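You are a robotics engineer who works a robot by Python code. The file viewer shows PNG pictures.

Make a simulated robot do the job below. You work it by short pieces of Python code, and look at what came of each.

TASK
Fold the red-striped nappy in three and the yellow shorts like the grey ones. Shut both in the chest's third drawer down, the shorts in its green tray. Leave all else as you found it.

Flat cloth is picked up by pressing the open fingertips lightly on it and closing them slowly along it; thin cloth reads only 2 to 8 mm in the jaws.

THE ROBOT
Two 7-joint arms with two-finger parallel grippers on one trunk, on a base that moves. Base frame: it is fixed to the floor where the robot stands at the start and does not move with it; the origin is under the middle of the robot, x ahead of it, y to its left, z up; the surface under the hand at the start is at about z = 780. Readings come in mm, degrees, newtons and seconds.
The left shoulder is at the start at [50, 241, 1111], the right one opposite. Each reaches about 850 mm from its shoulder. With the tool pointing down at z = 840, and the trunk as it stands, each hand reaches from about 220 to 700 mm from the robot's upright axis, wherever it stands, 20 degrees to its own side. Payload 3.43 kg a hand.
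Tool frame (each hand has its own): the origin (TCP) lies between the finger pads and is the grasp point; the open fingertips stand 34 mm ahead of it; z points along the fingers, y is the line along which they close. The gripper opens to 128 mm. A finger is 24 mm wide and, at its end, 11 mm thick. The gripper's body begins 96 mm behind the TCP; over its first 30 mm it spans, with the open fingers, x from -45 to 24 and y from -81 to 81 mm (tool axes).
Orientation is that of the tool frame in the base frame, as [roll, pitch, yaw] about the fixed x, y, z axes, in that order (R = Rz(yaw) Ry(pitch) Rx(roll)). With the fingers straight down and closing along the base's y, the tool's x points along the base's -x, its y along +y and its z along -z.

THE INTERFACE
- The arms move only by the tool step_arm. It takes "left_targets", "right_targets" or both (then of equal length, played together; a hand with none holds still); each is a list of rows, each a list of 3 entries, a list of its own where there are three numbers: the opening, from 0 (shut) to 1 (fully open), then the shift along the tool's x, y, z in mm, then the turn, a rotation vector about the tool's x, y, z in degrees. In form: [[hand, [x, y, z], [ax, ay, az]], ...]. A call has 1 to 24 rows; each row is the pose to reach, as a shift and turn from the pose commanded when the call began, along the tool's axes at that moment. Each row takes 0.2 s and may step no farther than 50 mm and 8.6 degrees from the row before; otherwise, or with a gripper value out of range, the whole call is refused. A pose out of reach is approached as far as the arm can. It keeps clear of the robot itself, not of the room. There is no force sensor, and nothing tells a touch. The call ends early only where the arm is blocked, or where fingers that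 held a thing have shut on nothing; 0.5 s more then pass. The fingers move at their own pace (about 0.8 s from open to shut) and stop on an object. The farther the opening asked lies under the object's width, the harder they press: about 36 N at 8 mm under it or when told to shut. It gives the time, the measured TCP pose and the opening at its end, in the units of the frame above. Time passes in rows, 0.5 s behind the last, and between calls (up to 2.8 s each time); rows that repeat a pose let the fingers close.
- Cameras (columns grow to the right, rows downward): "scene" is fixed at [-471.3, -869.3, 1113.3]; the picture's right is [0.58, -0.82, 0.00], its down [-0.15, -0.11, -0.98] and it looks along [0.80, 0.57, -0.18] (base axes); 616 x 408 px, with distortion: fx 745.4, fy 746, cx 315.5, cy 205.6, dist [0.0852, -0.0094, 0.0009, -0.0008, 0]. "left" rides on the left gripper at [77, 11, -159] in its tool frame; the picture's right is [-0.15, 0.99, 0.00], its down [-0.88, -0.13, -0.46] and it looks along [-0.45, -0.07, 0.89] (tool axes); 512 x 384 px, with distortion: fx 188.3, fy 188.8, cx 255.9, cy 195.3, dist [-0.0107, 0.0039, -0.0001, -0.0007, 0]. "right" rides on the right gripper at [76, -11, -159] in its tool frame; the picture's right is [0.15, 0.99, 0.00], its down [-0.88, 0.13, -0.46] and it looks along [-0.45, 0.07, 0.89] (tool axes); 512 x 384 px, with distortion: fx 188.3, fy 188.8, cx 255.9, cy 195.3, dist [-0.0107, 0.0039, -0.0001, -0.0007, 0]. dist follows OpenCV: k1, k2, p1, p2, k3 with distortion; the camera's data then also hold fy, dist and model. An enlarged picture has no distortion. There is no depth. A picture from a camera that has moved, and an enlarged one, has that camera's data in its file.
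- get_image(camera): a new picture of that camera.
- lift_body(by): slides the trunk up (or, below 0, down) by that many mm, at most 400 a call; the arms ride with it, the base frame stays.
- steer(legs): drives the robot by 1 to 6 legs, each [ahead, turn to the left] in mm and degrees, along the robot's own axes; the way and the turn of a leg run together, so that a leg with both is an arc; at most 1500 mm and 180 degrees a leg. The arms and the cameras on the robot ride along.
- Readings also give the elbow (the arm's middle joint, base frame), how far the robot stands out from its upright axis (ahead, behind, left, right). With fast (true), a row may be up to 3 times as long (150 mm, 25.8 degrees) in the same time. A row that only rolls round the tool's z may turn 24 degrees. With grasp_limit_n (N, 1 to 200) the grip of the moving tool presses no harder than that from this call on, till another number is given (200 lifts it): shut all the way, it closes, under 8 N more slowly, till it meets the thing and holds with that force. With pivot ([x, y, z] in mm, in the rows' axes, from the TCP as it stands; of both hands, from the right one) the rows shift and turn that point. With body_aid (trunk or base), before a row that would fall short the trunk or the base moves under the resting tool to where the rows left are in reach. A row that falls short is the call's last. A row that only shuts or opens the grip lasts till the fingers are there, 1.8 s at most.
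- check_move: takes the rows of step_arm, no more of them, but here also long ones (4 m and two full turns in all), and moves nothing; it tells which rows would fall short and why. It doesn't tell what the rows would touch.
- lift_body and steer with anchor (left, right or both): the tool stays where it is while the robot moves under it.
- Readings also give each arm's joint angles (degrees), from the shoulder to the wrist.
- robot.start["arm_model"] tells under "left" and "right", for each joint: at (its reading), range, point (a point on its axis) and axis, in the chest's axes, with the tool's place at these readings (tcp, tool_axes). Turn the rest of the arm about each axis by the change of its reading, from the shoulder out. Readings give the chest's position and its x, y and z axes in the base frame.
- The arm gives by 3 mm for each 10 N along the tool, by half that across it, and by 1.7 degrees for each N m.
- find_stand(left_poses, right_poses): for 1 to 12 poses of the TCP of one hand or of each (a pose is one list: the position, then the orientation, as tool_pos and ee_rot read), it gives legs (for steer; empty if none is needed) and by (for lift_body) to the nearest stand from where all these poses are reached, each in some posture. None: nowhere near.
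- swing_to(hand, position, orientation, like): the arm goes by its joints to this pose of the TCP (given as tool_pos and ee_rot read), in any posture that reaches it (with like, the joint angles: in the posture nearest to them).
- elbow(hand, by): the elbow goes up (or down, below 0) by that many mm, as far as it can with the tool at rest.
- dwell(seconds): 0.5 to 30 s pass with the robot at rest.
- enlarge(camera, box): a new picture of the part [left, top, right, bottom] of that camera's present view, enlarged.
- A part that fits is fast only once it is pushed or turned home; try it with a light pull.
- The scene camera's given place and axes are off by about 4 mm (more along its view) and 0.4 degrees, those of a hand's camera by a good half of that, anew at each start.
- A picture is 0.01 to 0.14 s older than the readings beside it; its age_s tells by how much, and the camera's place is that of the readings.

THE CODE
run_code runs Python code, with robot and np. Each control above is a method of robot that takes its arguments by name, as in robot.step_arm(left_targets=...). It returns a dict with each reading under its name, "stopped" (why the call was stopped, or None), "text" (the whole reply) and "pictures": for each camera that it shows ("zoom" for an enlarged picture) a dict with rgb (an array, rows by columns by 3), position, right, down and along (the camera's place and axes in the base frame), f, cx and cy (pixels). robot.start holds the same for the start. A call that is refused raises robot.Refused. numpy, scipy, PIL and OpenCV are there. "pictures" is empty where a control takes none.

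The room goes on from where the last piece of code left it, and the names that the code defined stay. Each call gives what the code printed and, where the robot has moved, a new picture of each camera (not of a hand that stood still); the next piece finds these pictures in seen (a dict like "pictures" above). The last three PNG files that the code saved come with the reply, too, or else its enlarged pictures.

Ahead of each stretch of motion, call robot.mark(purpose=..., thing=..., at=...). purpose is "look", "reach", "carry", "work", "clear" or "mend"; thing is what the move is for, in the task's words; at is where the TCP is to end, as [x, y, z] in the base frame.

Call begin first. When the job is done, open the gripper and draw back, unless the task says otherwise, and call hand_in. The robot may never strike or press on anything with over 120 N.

Request:
begin()

```text
The code runs in /workdir/runs/start0.
clock: 0.0
left_tool_pos: [440.0, -23.7, 1027.6]
left_ee_rot: [-180.0, 0.0, -179.9]
left_gripper_width: 127.9
left_joint angles: [105.7, 6.2, -82.4, 79.2, 103.9, -101.8, 75.6]
left_elbow: [348.0, 255.0, 1197.0]
right_tool_pos: [352.5, -475.5, 988.8]
right_ee_rot: [179.9, 0.0, -179.9]
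right_gripper_width: 127.9
right_joint angles: [152.1, 87.0, -133.0, 105.9, 98.2, -107.5, 19.0]
right_elbow: [77.0, -550.0, 1132.0]
trunk travel left (down, up): [-282.0, 119.0]
robot x, y, heading: [-1.1, -1.7, 0.0]
stands out: [480.0, 280.0, 320.0, 610.0]
chest position: [-0.0, 0.0, 1110.7]
chest axes: [[1.0, 0.0, 0.0], [0.0, 1.0, 0.0], [0.0, 0.0, 1.0]]
at 0 s; pictures: scene, right, left
```

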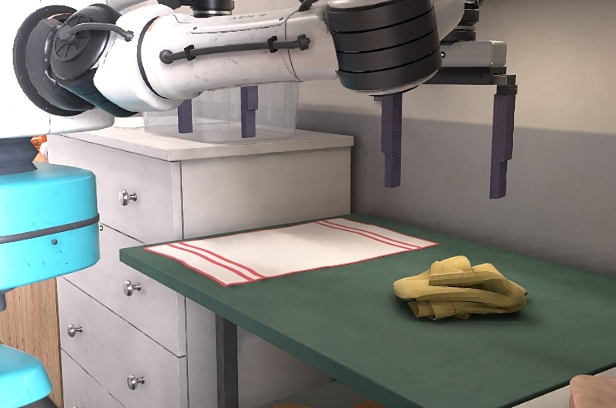

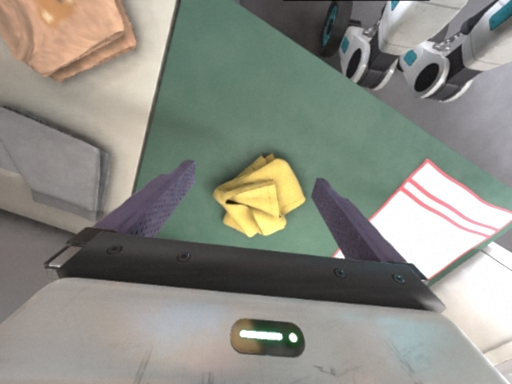

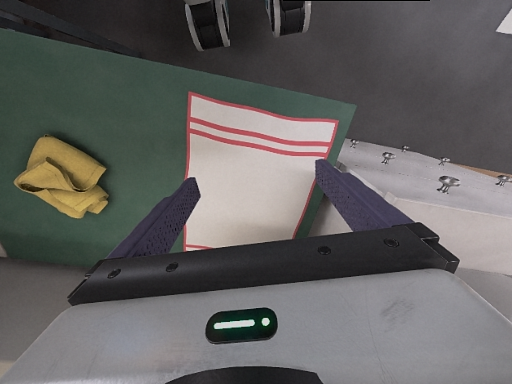

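```python
import json
def show(d,ind=0):
    for k,v in d.items():
        if isinstance(v,dict):
            print(' '*ind+str(k)); show(v,ind+2)
        elif isinstance(v,np.ndarray) and v.size>20: print(' '*ind,k,v.shape)
        else: print(' '*ind,k,v)
show(robot.start)
print([m for m in dir(robot) if not m.startswith('_')])
from PIL import Image
r=robot.enlarge(camera='right',box=[0,0,200,260])
show(r)
r=robot.enlarge(camera='right',box=[190,130,330,250])
r=robot.enlarge(camera='scene',box=[370,230,550,340])
```

```text
stopped None
 text clock: 0.0
left_tool_pos: [440.0, -23.7, 1027.6]
left_ee_rot: [-180.0, 0.0, -179.9]
left_gripper_width: 127.9
left_joint angles: [105.7, 6.2, -82.4, 79.2, 103.9, -101.8, 75.6]
left_elbow: [348.0, 255.0, 1197.0]
right_tool_pos: [352.5, -475.5, 988.8]
right_ee_rot: [179.9, 0.0, -179.9]
right_gripper_width: 127.9
right_joint angles: [152.1, 87.0, -133.0, 105.9, 98.2, -107.5, 19.0]
right_elbow: [77.0, -550.0, 1132.0]
trunk travel left (down, up): [-282.0, 119.0]
robot x, y, heading: [-1.1, -1.7, 0.0]
stands out: [480.0, 280.0, 320.0, 610.0]
chest position: [-0.0, 0.0, 1110.7]
chest axes: [[1.0, 0.0, 0.0], [0.0, 1.0, 0.0], [0.0, 0.0, 1.0]]
 clock 0.0
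 left_tool_pos [440.0, -23.7, 1027.6]
 left_ee_rot [-180.0, 0.0, -179.9]
 left_gripper_width 127.9
 left_joint angles [105.7, 6.2, -82.4, 79.2, 103.9, -101.8, 75.6]
 left_elbow [348.0, 255.0, 1197.0]
 right_tool_pos [352.5, -475.5, 988.8]
 right_ee_rot [179.9, 0.0, -179.9]
 right_gripper_width 127.9
 right_joint angles [152.1, 87.0, -133.0, 105.9, 98.2, -107.5, 19.0]
 right_elbow [77.0, -550.0, 1132.0]
 trunk travel left (down, up) [-282.0, 119.0]
 robot x, y, heading [-1.1, -1.7, 0.0]
 stands out [480.0, 280.0, 320.0, 610.0]
 chest position [-0.0, 0.0, 1110.7]
 chest axes [[1.0, 0.0, 0.0], [0.0, 1.0, 0.0], [0.0, 0.0, 1.0]]
pictures
  scene
     position [-471.3 -869.3 1113.3]
     right [ 0.5785 -0.8157  0.    ]
     down [-0.1494 -0.106  -0.9831]
     along [ 0.8019  0.5687 -0.1832]
     f 745.4
     cx 315.5
     cy 205.6
     fy 746.0
     dist [ 0.0852 -0.0094  0.0009 -0.0008  0.    ]
     model radial
     age_s 0.116
     rgb (408, 616, 3)
  right
     position [ 276.2 -488.  1148.5]
     right [-0.1464  0.9893  0.0012]
     down [0.8808 0.1298 0.4553]
     along [ 0.4503  0.0677 -0.8903]
     f 188.3
     cx 255.9
     cy 195.3
     fy 188.8
     dist [-0.0107  0.0039 -0.0001 -0.0007  0.    ]
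     model radial
     age_s 0.118
     rgb (384, 512, 3)
  left
     position [ 363.   -12.2 1185.8]
     right [ 1.461e-01  9.892e-01 -2.000e-04]
     down [ 0.8804 -0.1299  0.456 ]
     along [ 0.451  -0.0668 -0.8899]
     f 188.3
     cx 255.9
     cy 195.3
     fy 188.8
     dist [-0.0107  0.0039 -0.0001 -0.0007  0.    ]
     model radial
     age_s 0.122
     rgb (384, 512, 3)
arm_model
  left
     at [105.75, 6.17, -82.35, 79.19, 103.91, -101.84, 75.61]
     range [[-66.0, 170.0], [-23.0, 147.0], [-147.0, 147.0], [2.0, 144.0], [-164.0, 164.0], [-115.0, 115.0], [-172.0, 172.0]]
     point [[50.0, 176.7, 0.0], [50.0, 241.1, 0.0], [139.0, 251.1, 25.1], [348.0, 254.8, 86.8], [390.0, 169.6, 111.2], [439.9, -23.8, 152.9], [439.9, -23.7, 97.9]]
     axis [[0.0, -1.0, 0.0], [-0.2714, 0.0, 0.9625], [-0.9569, -0.1075, -0.2698], [0.2827, -0.1323, -0.95], [-0.2446, 0.9477, -0.2048], [-0.9682, -0.25, -0.0003], [-0.0002, -0.0005, 1.0]]
     slides [False, False, False, False, False, False, False]
     tcp [440.0, -23.7, -83.1]
     tool_axes [[-1.0, -0.0015, -0.0002], [-0.0015, 1.0, 0.0005], [0.0002, 0.0005, -1.0]]
  right
     at [152.08, 86.97, -132.97, 105.87, 98.21, -107.55, 18.96]
     range [[-66.0, 170.0], [-23.0, 147.0], [-147.0, 147.0], [2.0, 144.0], [-164.0, 164.0], [-115.0, 115.0], [-172.0, 172.0]]
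     point [[50.0, -176.8, 0.0], [50.0, -241.2, 0.0], [52.3, -334.0, 4.3], [76.6, -549.9, 21.0], [168.8, -539.2, 52.6], [352.7, -475.9, 114.1], [352.6, -475.8, 59.1]]
     axis [[0.0, -1.0, 0.0], [0.8836, 0.0, -0.4682], [0.0247, -0.9986, 0.0467], [-0.328, 0.036, 0.944], [0.9016, 0.3102, 0.3014], [0.3259, -0.9454, -0.0019], [-0.0007, 0.0018, -1.0]]
     slides [False, False, False, False, False, False, False]
     tcp [352.5, -475.5, -121.9]
     tool_axes [[-1.0, -0.0011, 0.0007], [-0.0011, 1.0, 0.0018], [-0.0007, 0.0018, -1.0]]
['Refused', 'start']
 stopped None
 text 1.47 times; it has an f, cx and cy of its own
 1.47 times; it has an f, cx and cy of its own 
pictures
  zoom
     position [ 276.2 -488.  1148.5]
     right [-0.1464  0.9893  0.0012]
     down [0.8808 0.1298 0.4553]
     along [ 0.4503  0.0677 -0.8903]
     f 277.1
     cx 384.8
     cy 288.4
     age_s 0.118
     rgb (384, 512, 3)
at 0 s; pictures: 002_zoom.png, 003_zoom.png, 004_zoom.png
```

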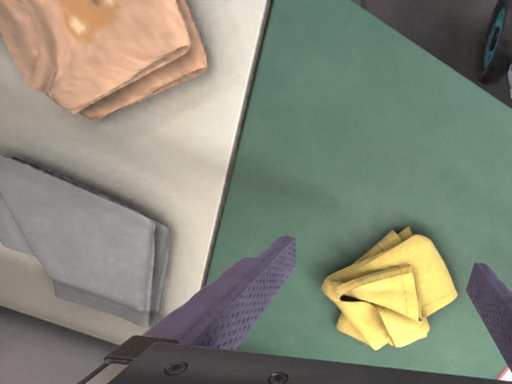

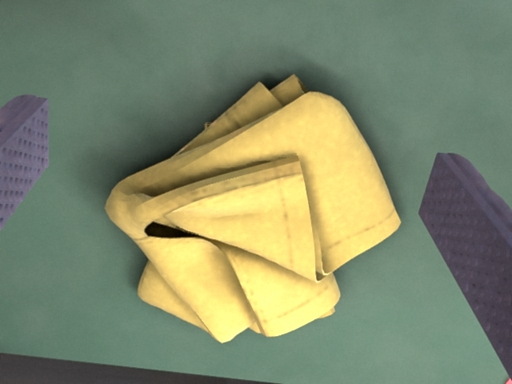

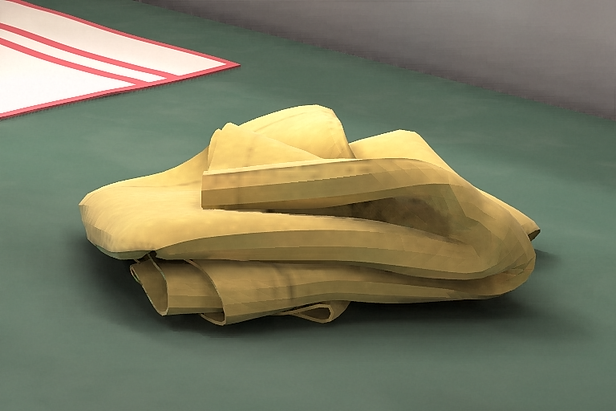

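```python
import cv2, os
from scipy.spatial.transform import Rotation as Rot
from PIL import Image, ImageDraw
def A(x): return np.array(x,dtype=float)
def ray(p,uv):
    uv=A(uv).reshape(-1,2)
    fy=p.get('fy',p['f'])
    K=np.array([[p['f'],0,p['cx']],[0,fy,p['cy']],[0,0,1.]])
    d=A(p['dist']) if p.get('dist') is not None else np.zeros(5)
    n=cv2.undistortPoints(uv.reshape(-1,1,2),K,d).reshape(-1,2)
    v=n[:,:1]*A(p['right'])+n[:,1:]*A(p['down'])+A(p['along'])
    return v/np.linalg.norm(v,axis=1,keepdims=True)
def onz(p,uv,z):
    v=ray(p,uv); o=A(p['position'])
    return o+v*((z-o[2])/v[:,2])[:,None]
def onplane(p,uv,p0,n):
    v=ray(p,uv); o=A(p['position']); n=A(n)
    return o+v*(((A(p0)-o)@n)/(v@n))[:,None]
def proj(p,X):
    X=A(X).reshape(-1,3)-A(p['position'])
    z=X@A(p['along']); x=X@A(p['right'])/z; y=X@A(p['down'])/z
    d=A(p['dist']) if p.get('dist') is not None else np.zeros(5)
    r2=x*x+y*y; k=1+d[0]*r2+d[1]*r2*r2+d[4]*r2**3
    xd=x*k+2*d[2]*x*y+d[3]*(r2+2*x*x); yd=y*k+d[2]*(r2+2*y*y)+2*d[3]*x*y
    u=p['f']*xd+p['cx']; v=p.get('fy',p['f'])*yd+p['cy']
    bad=(z<=1)|(r2>9); u[bad]=-1e4; v[bad]=-1e4
    return np.stack([u,v],1)
def tri(obs):
    M=np.zeros((3,3)); b=np.zeros(3)
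    for p,uv in obs:
        v=ray(p,uv)[0]; P=np.eye(3)-np.outer(v,v); M+=P; b+=P@A(p['position'])
    X=np.linalg.solve(M,b)
    err=[np.linalg.norm(np.cross(X-A(p['position']),ray(p,uv)[0])) for p,uv in obs]
    return X,np.round(err,1)
def ortho(p,xr,yr,z,s=1.5,grid=50,name=None,marks=None):
    # picture up = +x, picture left = +y
    xs=np.arange(xr[1],xr[0],-1/s); ys=np.arange(yr[1],yr[0],-1/s)
    X,Y=np.meshgrid(xs,ys,indexing='ij')
    uv=proj(p,np.stack([X.ravel(),Y.ravel(),np.full(X.size,z)],1)).astype(np.float32).reshape(X.shape+(2,))
    im=cv2.remap(np.ascontiguousarray(p['rgb']),uv[...,0],uv[...,1],cv2.INTER_CUBIC)
    if grid:
        ov=im.copy()
        for x in np.arange(np.ceil(xr[0]/grid)*grid,xr[1],grid):
            r=int(round((xr[1]-x)*s)); cv2.line(ov,(0,r),(im.shape[1],r),(0,255,255),1)
        for y in np.arange(np.ceil(yr[0]/grid)*grid,yr[1],grid):
            c=int(round((yr[1]-y)*s)); cv2.line(ov,(c,0),(c,im.shape[0]),(0,255,255),1)
        im=cv2.addWeighted(ov,0.25,im,0.75,0)
        for x in np.arange(np.ceil(xr[0]/grid)*grid,xr[1],grid):
            r=int(round((xr[1]-x)*s)); cv2.putText(im,str(int(x)),(2,r-2),0,0.4,(255,255,0),1)
        for y in np.arange(np.ceil(yr[0]/grid)*grid,yr[1],grid):
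            c=int(round((yr[1]-y)*s)); cv2.putText(im,str(int(y)),(c+2,12),0,0.4,(255,255,0),1)
    if marks is not None:
        for m in marks:
            cv2.drawMarker(im,(int(round((yr[1]-m[1])*s)),int(round((xr[1]-m[0])*s))),(255,0,255),cv2.MARKER_CROSS,10,1)
    if name: Image.fromarray(im).save(name)
    return im
def zoom(cam,box):
    return robot.enlarge(camera=cam,box=[int(b) for b in box])['pictures']['zoom']
def pic(cam):
    return robot.get_image(camera=cam)['pictures'][cam]
def save(p,name,s=2):
    im=p['rgb'] if isinstance(p,dict) else p
    Image.fromarray(cv2.resize(im,None,fx=s,fy=s,interpolation=cv2.INTER_CUBIC)).save(name)
S0=robot.start['pictures']
ortho(S0['right'],(0,800),(-1100,300),780,s=0.9,grid=100,name='oR.png')
ortho(S0['left'],(0,800),(-700,700),780,s=0.9,grid=100,name='oL.png')
save(S0['scene'],'s.png',2)
```

```text
at 0 s; pictures: oR.png, oL.png, s.png
```

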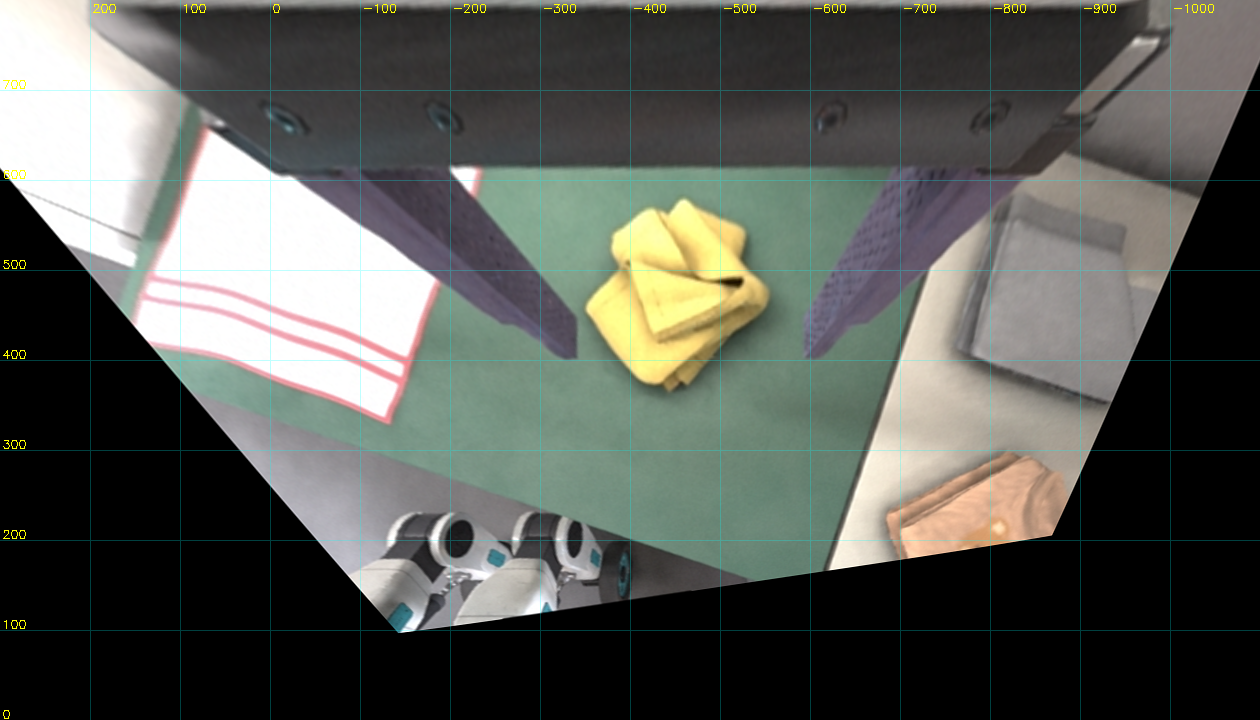

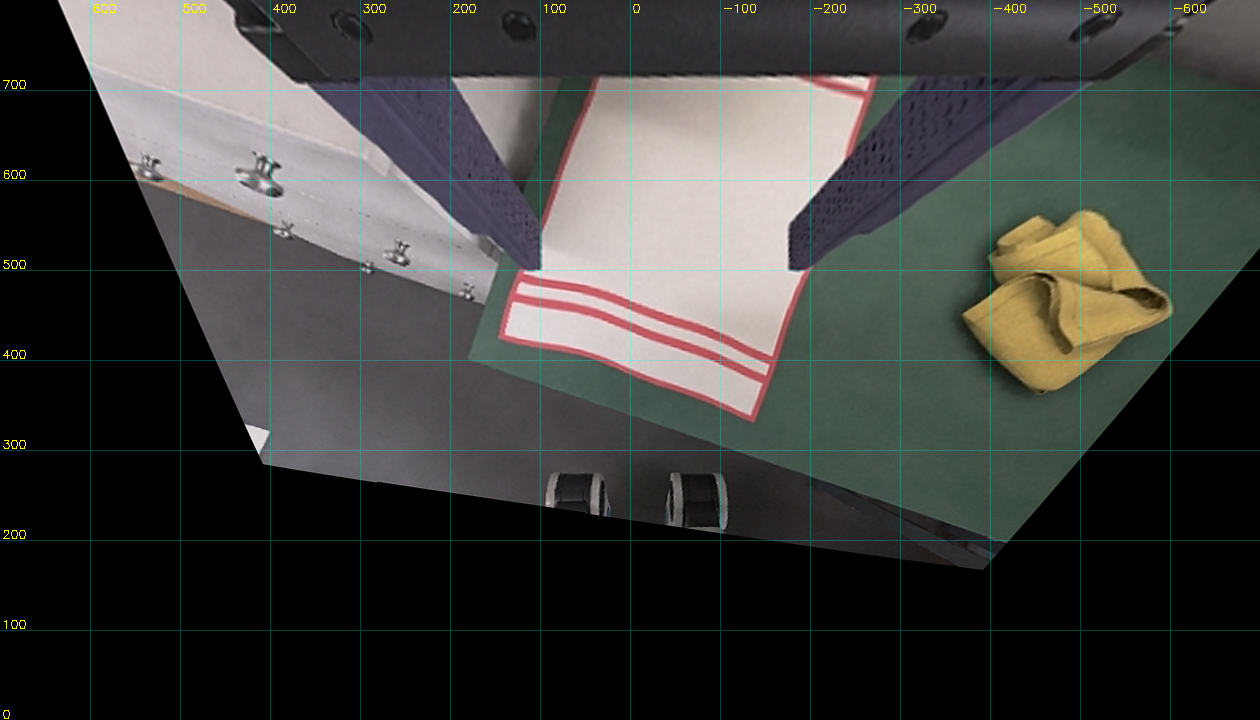

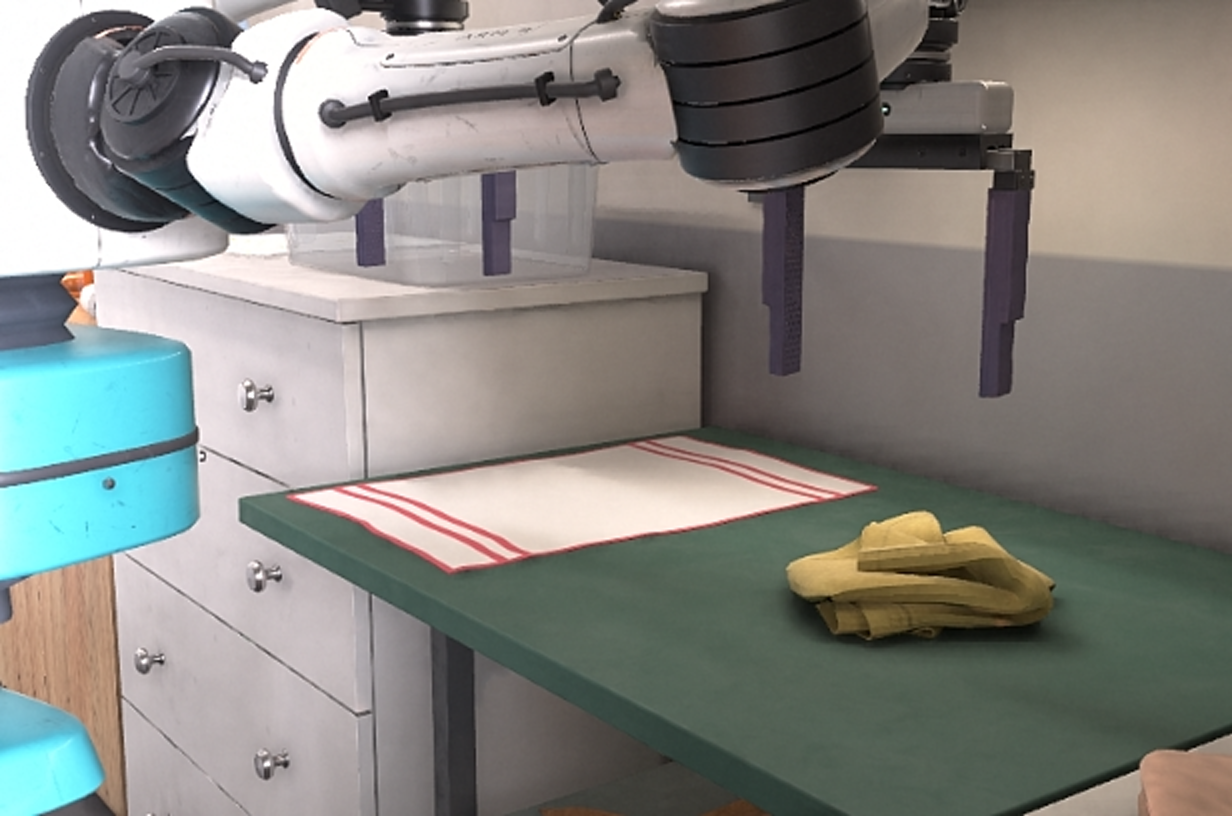

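```python
Z1=zoom('scene',[110,190,450,300])
Z2=zoom('left',[170,70,370,260])
Z3=zoom('right',[0,90,140,240])
save(Z1,'a.png',2);save(Z2,'b.png',2);save(Z3,'c.png',2)
```

```text
at 0 s; pictures: a.png, b.png, c.png
```

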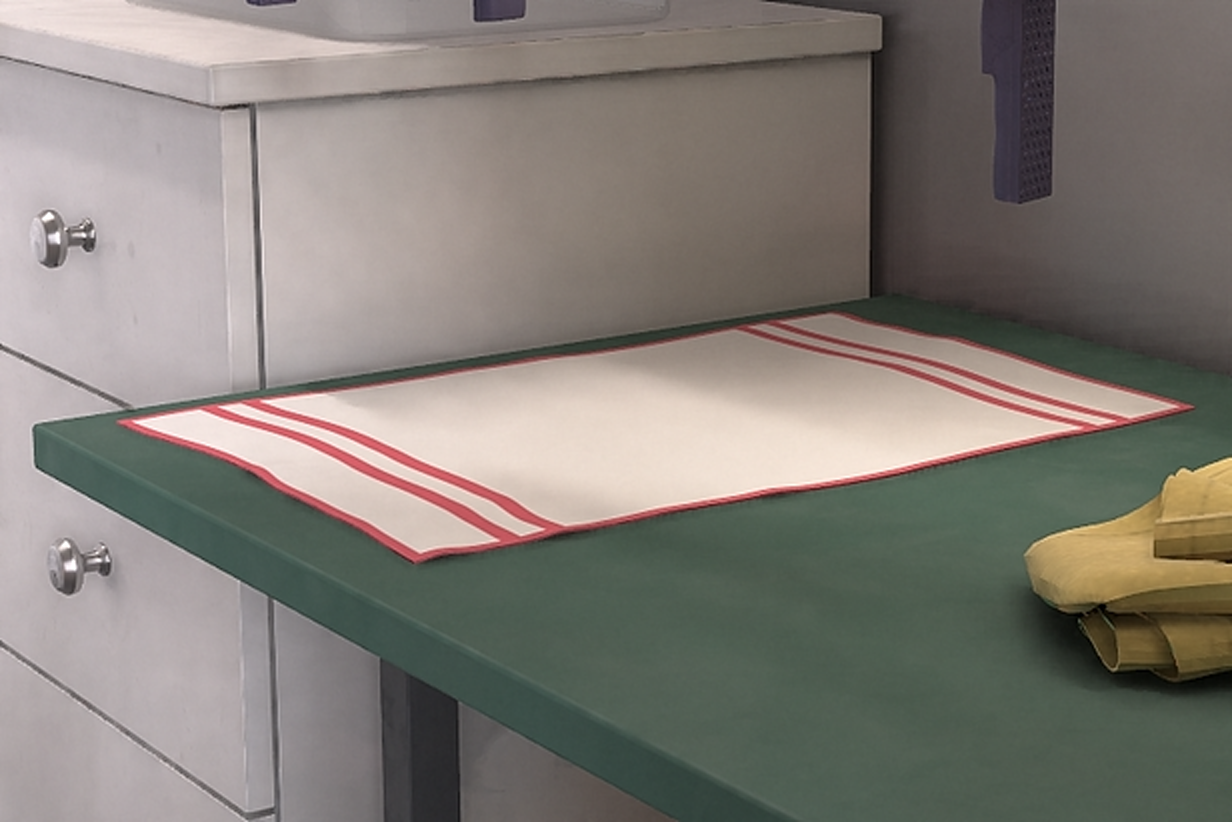

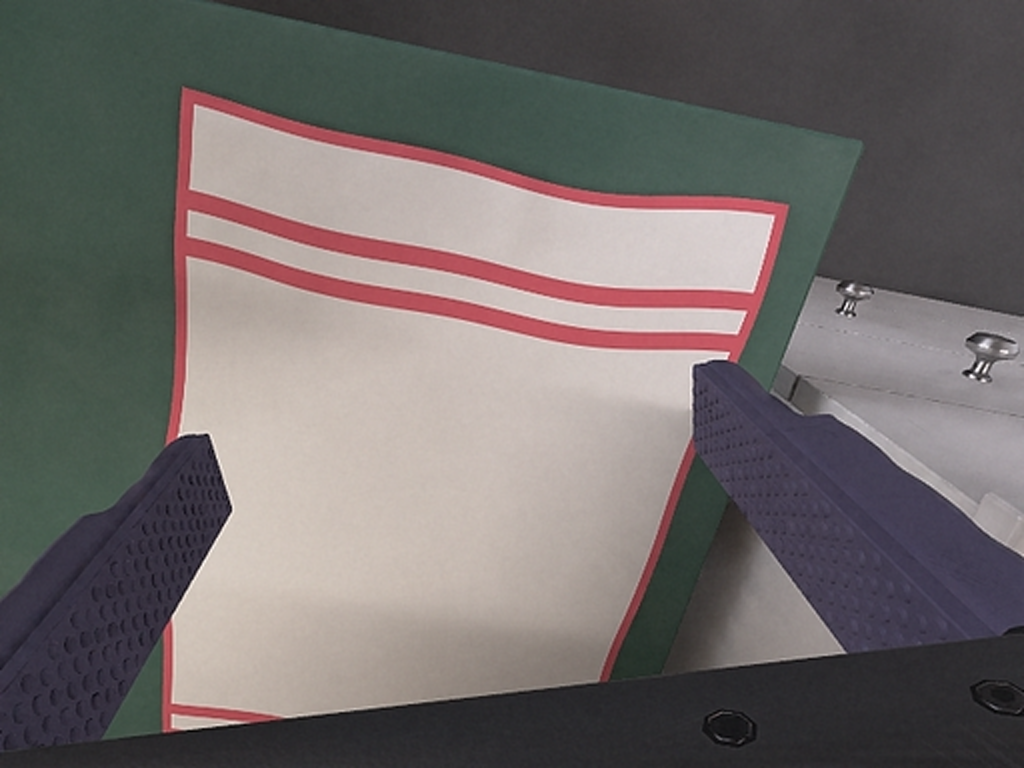

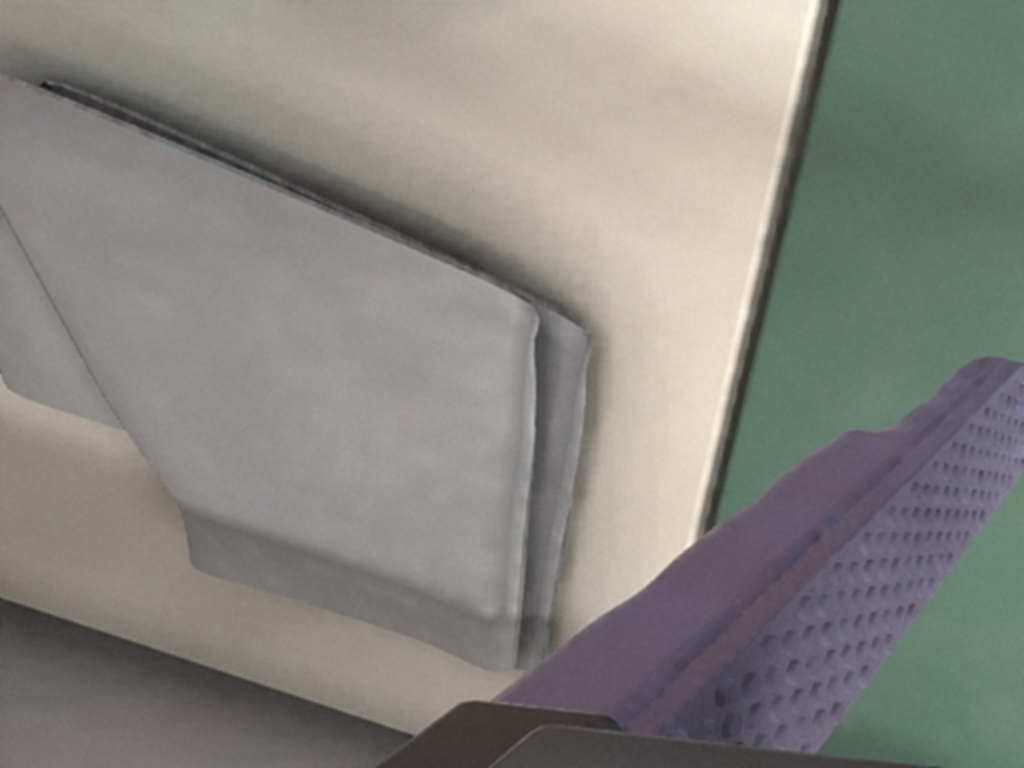

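```python
h=lambda u,v:((u+.5)/2-.5,(v+.5)/2-.5)
print('nappy NR',tri([(Z1,h(414,563)),(Z2,h(182,87))]))
print('nappy NL',tri([(Z1,h(118,423)),(Z2,h(789,204))]))
print('table NL',tri([(Z1,h(33,425)),(Z2,h(864,141))]))
for z in (780,783):
    print(z,onz(Z1,[h(414,563),h(118,423),h(838,312),h(1196,407),h(33,425),h(885,294)],z).round(0))
    print(onz(Z2,[h(182,87),h(789,204),h(864,141),h(210,0)],z).round(0))
Z4=zoom('scene',[40,120,250,408])
Z5=zoom('left',[330,110,512,240])
save(Z4,'a.png',2);save(Z5,'b.png',2)
Z6=zoom('right',[0,0,160,100]);save(Z6,'c.png',2)
```

```text
nappy NR (array([ 331.67786965, -133.63623807,  788.01259959]), array([0.6, 0.6]))
nappy NL (array([422.562684  , 144.83051265, 789.31177437]), array([1.5, 1.5]))
table NL (array([399.18408337, 179.70294688, 787.72427123]), array([2.3, 2.3]))
780 [[ 351. -115.  780.]
 [ 448.  176.  780.]
 [ 900.   32.  780.]
 [ 800. -260.  780.]
 [ 420.  208.  780.]
 [ 966.   39.  780.]]
[[ 331. -137.  780.]
 [ 425.  147.  780.]
 [ 401.  182.  780.]
 [ 300. -114.  780.]]
783 [[ 343. -122.  783.]
 [ 440.  166.  783.]
 [ 888.   24.  783.]
 [ 788. -265.  783.]
 [ 412.  198.  783.]
 [ 953.   31.  783.]]
[[ 332. -136.  783.]
 [ 425.  146.  783.]
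 [ 401.  180.  783.]
 [ 301. -113.  783.]]
at 0 s; pictures: a.png, b.png, c.png
```

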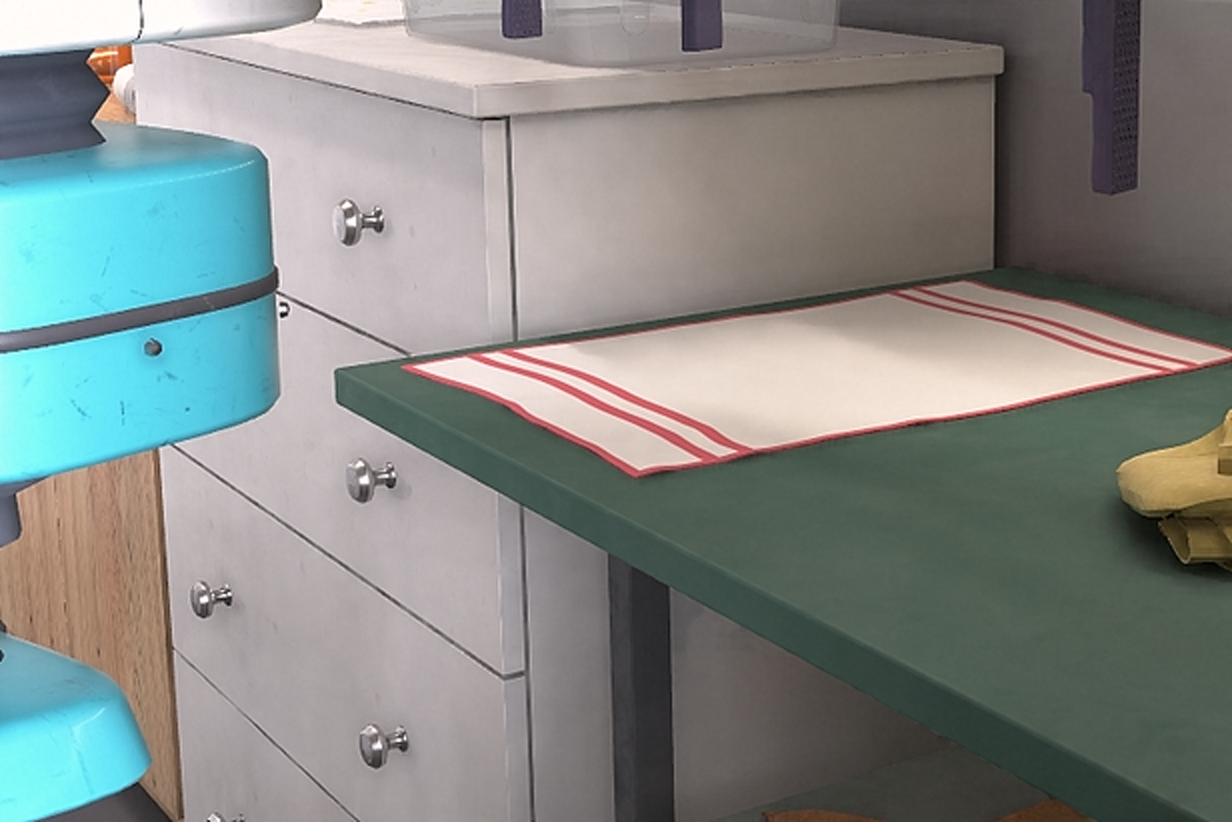

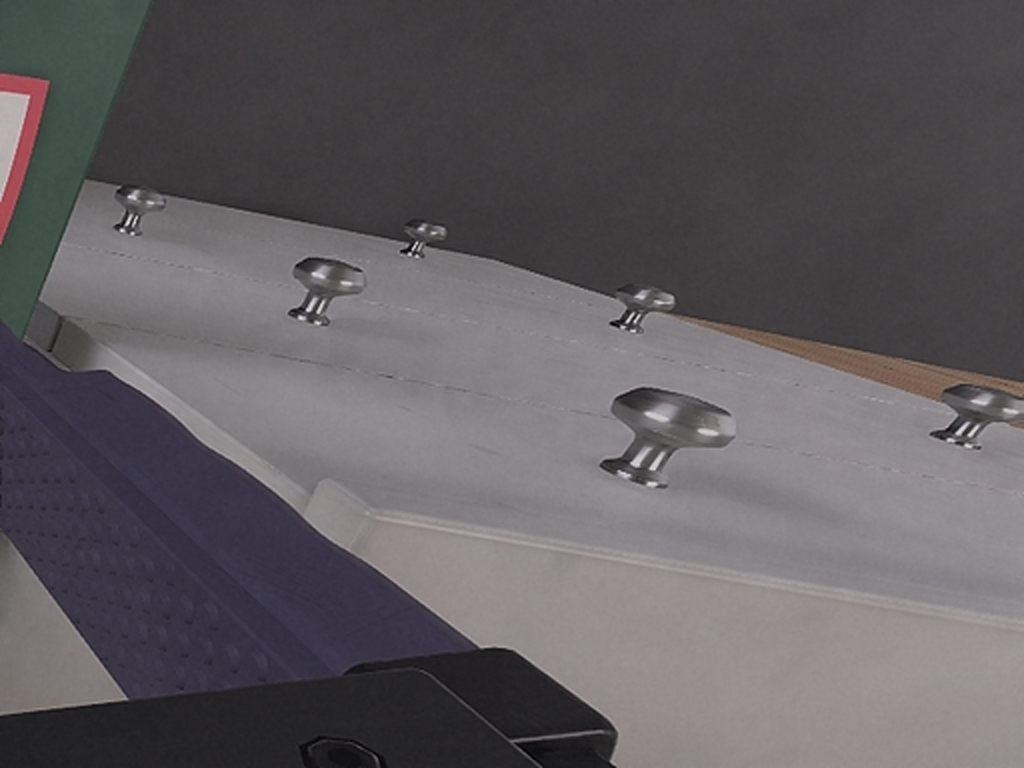

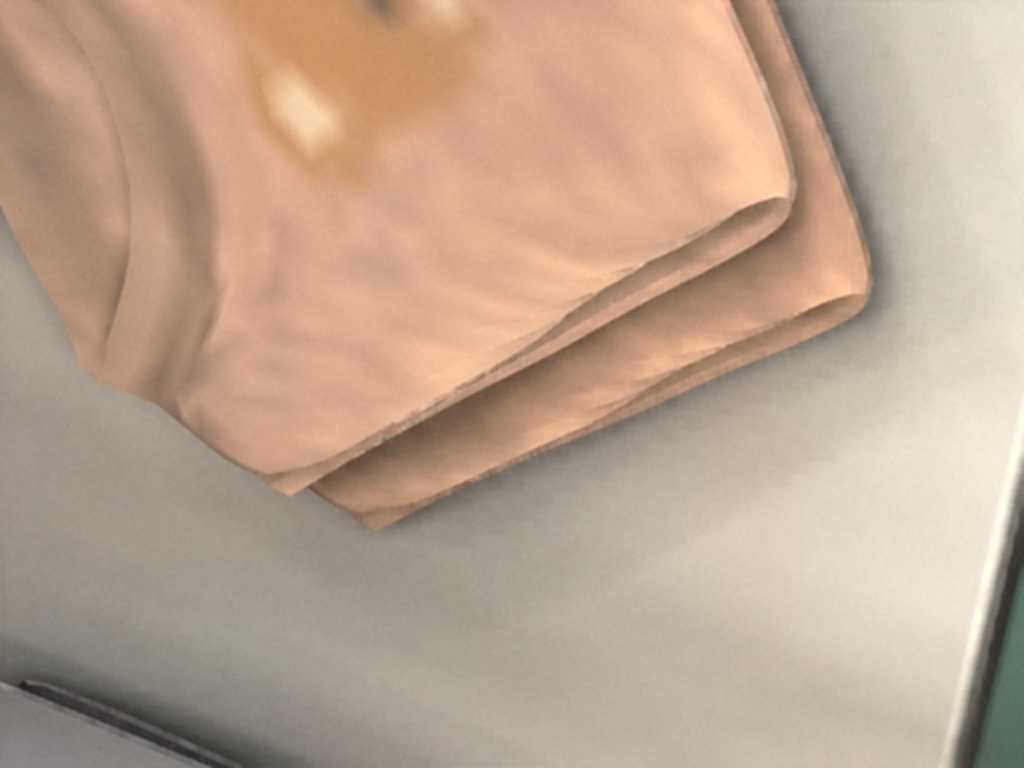

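```python
Z7=zoom('right',[360,140,512,290]);save(Z7,'a.png',2)
ortho(Z3,(280,680),(-1050,-650),795,s=2.2,grid=50,name='b.png')
for nm,a,b in [('k1R',(347,222),(675,415)),('k2R',(360,480),(330,275)),('k3R',(374,746),(141,200)),('k3L',(201,600),(646,298))]:
    print(nm,tri([(Z4,h(*a)),(Z5,h(*b))]))
Z8=zoom('left',[0,120,130,230]);save(Z8,'c.png',2)
```

```text
k1R (array([559.48794653, 350.94727776, 841.92612184]), array([2.8, 2.8]))
k2R (array([562.65227764, 353.53510463, 644.38101807]), array([2.9, 2.9]))
k3R (array([566.9176645 , 356.25158195, 429.41546135]), array([3.4, 3.4]))
k3L (array([693.44857045, 733.65153202, 430.05678226]), array([5., 5.]))
at 0 s; pictures: a.png, b.png, c.png
```

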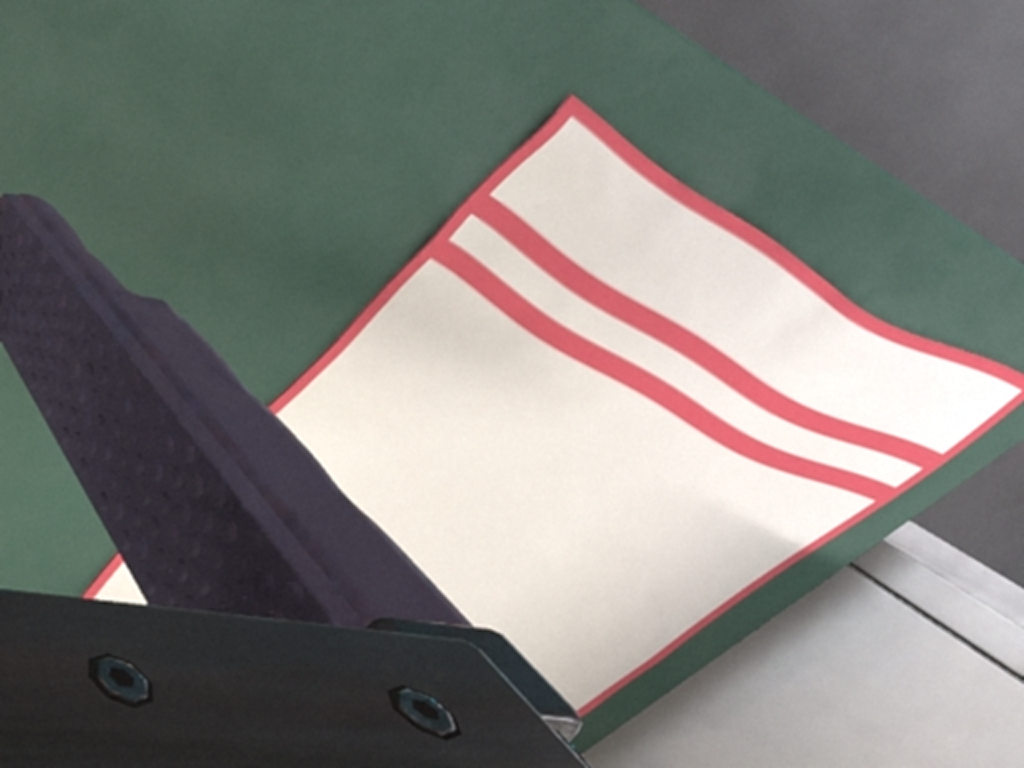

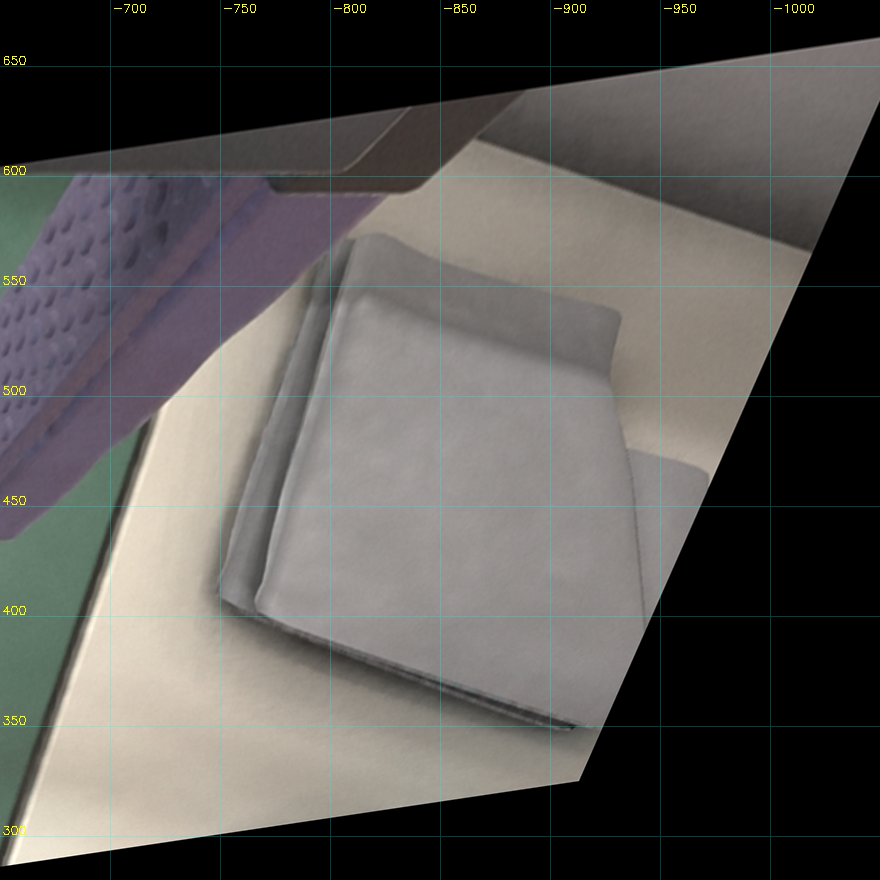

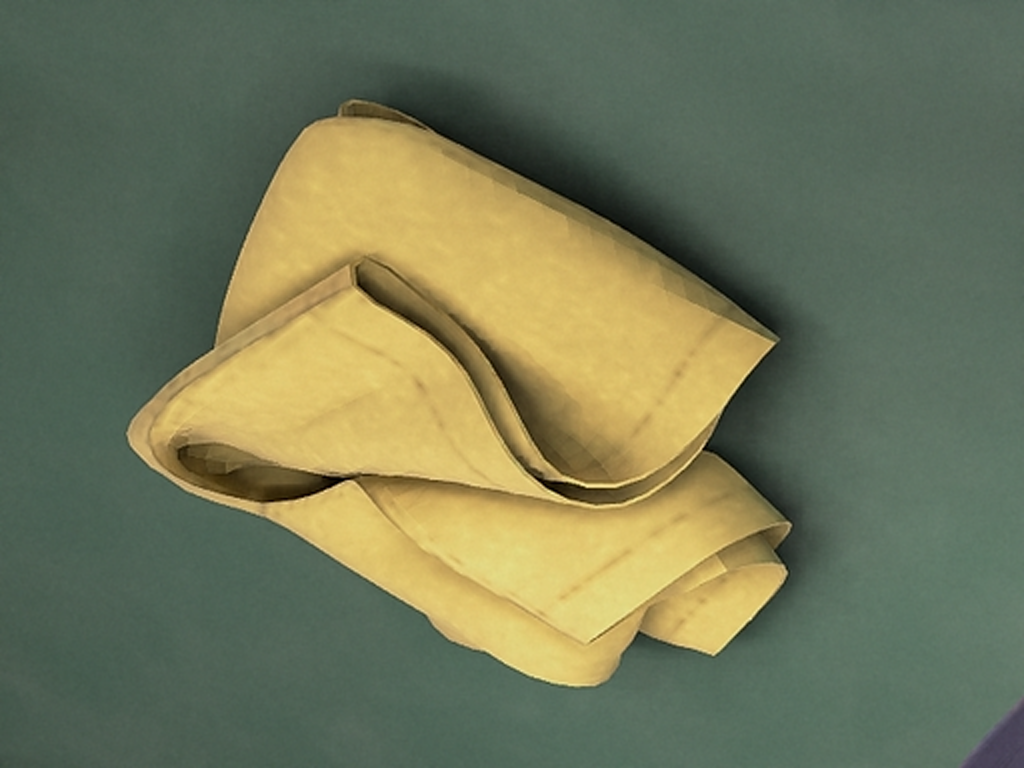

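```python
print('NR L/R',tri([(Z7,h(573,95)),(Z2,h(182,87))]))
print('stripe L/R',tri([(Z7,h(433,259)),(Z2,h(187,256))]),tri([(Z7,h(876,501)),(Z2,h(729,352))]))
H1=zoom('right',[210,150,310,240]);save(H1,'a.png',2.4)
H2=zoom('scene',[390,250,470,330]);save(H2,'b.png',2)
H3=zoom('scene',[450,250,535,330]);save(H3,'c.png',2)
```

```text
NR L/R (array([ 330.61787531, -134.89801401,  784.67711713]), array([1.2, 1.2]))
stripe L/R (array([ 403.79069169, -154.98964076,  786.20955603]), array([0.8, 0.8])) (array([492.820171  , 116.40863027, 788.49709717]), array([1.1, 1.1]))
at 0 s; pictures: a.png, b.png, c.png
```

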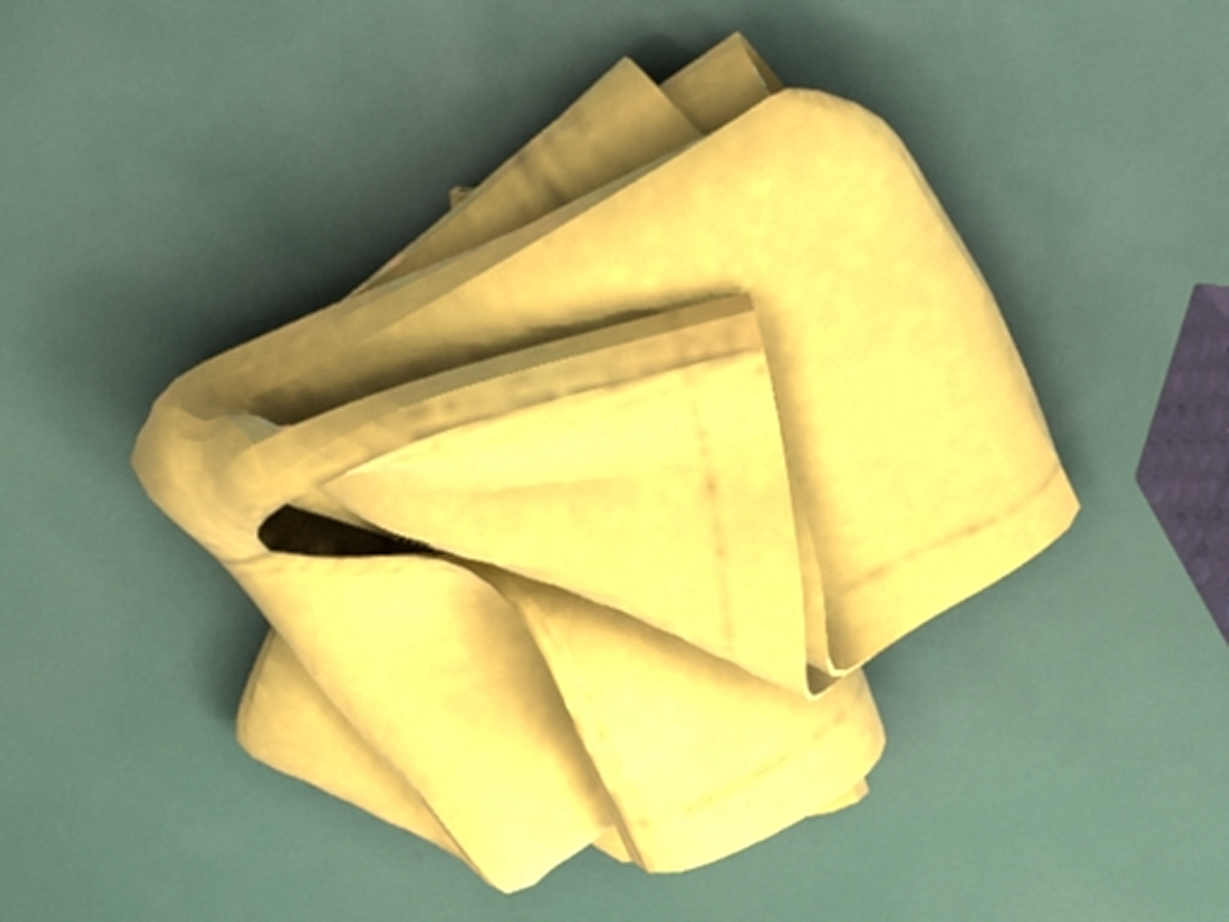

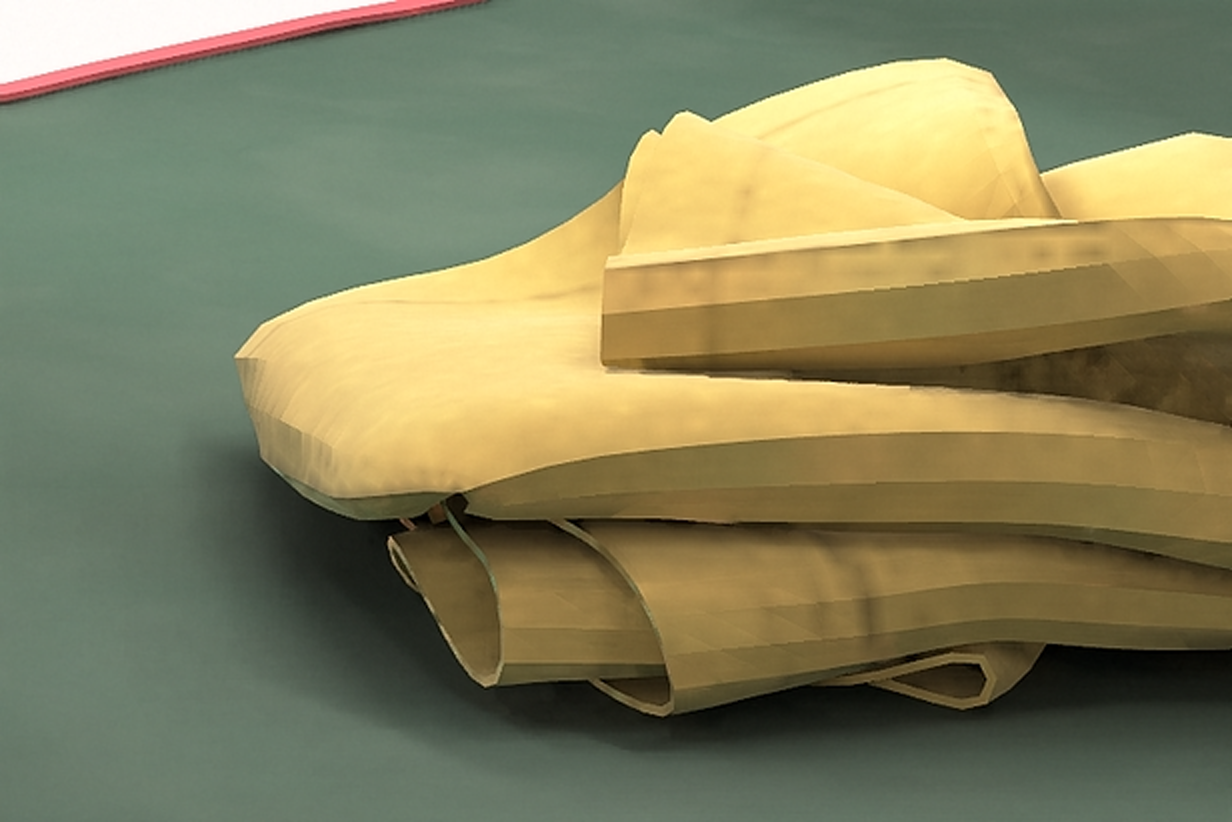

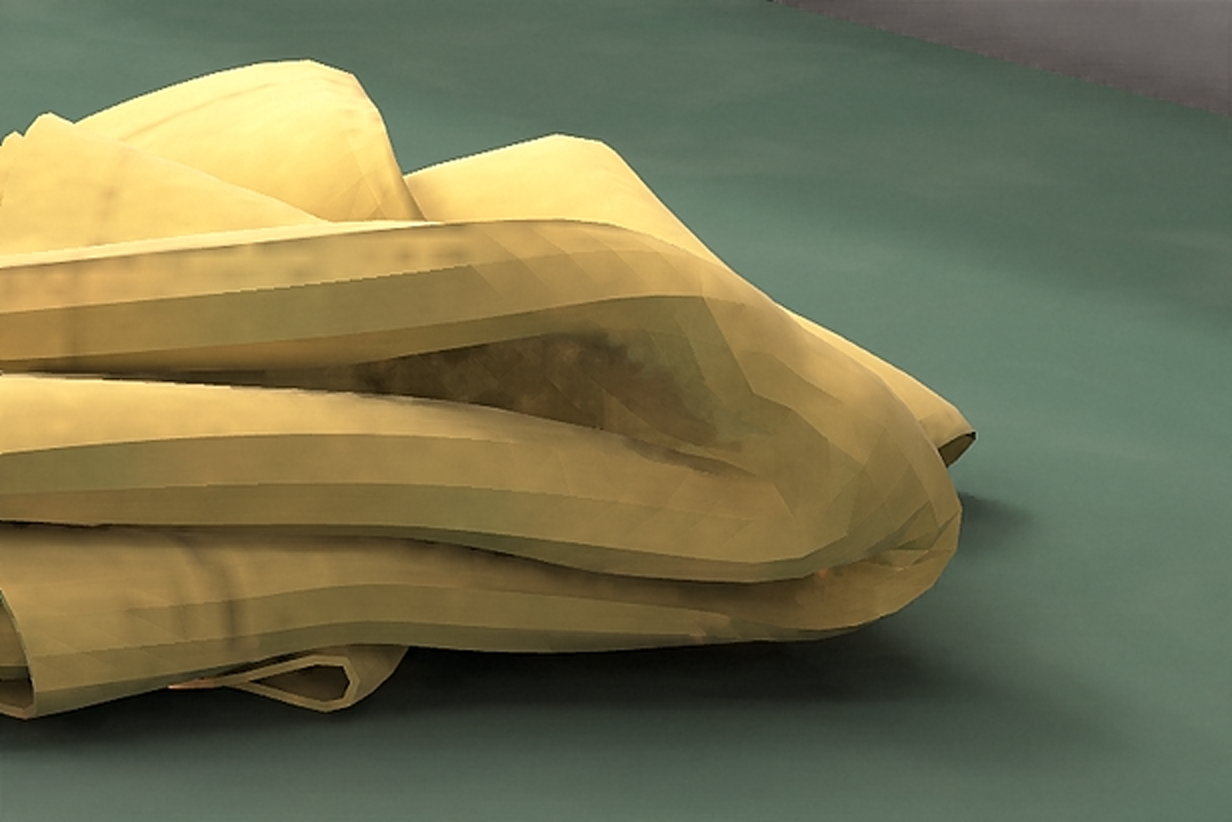

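```python
sc=S0['scene']
for uv in [(99,200),(100,255),(52,385),(40,350)]:
    v=ray(sc,uv)[0]; o=A(sc['position'])
    t=-(o[:2]@v[:2])/(v[:2]@v[:2]); print(uv,(o+t*v).round(0),np.linalg.norm((o+t*v)[:2]).round(0))
L0=S0['left'];R0=S0['right']
print('knee',tri([(L0,(210,47)),(R0,(372,87))]),tri([(L0,(290,35)),(R0,(450,100))]))
e=onz(L0,[(0,28),(356,105)],783); print(e, np.degrees(np.arctan2(e[1,0]-e[0,0],e[1,1]-e[0,1])))
e=onz(R0,[(240,2),(500,180)],783); print(e, np.degrees(np.arctan2(e[1,0]-e[0,0],e[1,1]-e[0,1])))
print('floor white',onz(L0,[(497,30)],0))
save(zoom('right',[300,0,512,130]),'a.png',2)
save(zoom('left',[400,0,512,90]),'b.png',1.5)
save(zoom('scene',[180,320,420,408]),'c.png',1.5)
```

```text
(99, 200) [ 133. -105.  946.] 170.0
(100, 255) [ 131. -103.  875.] 167.0
(52, 385) [ 84. -57. 705.] 101.0
(40, 350) [ 74. -50. 754.] 89.0
knee (array([ 194.89966661, -130.17043312,  466.25883384]), array([7., 7.])) (array([201.14739985, 111.54664234, 492.47547037]), array([13., 13.]))
[[ 199.05187574 -414.98979552  783.        ]
 [ 401.46014475  178.29645087  783.        ]] 18.837824688275752
[[ 156.54435948 -528.16792985  783.        ]
 [ 349.95199434   45.72486917  783.        ]] 18.62433301027481
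floor white [[ 239.0393803  1201.51487657    0.        ]]
at 0 s; pictures: a.png, b.png, c.png
```

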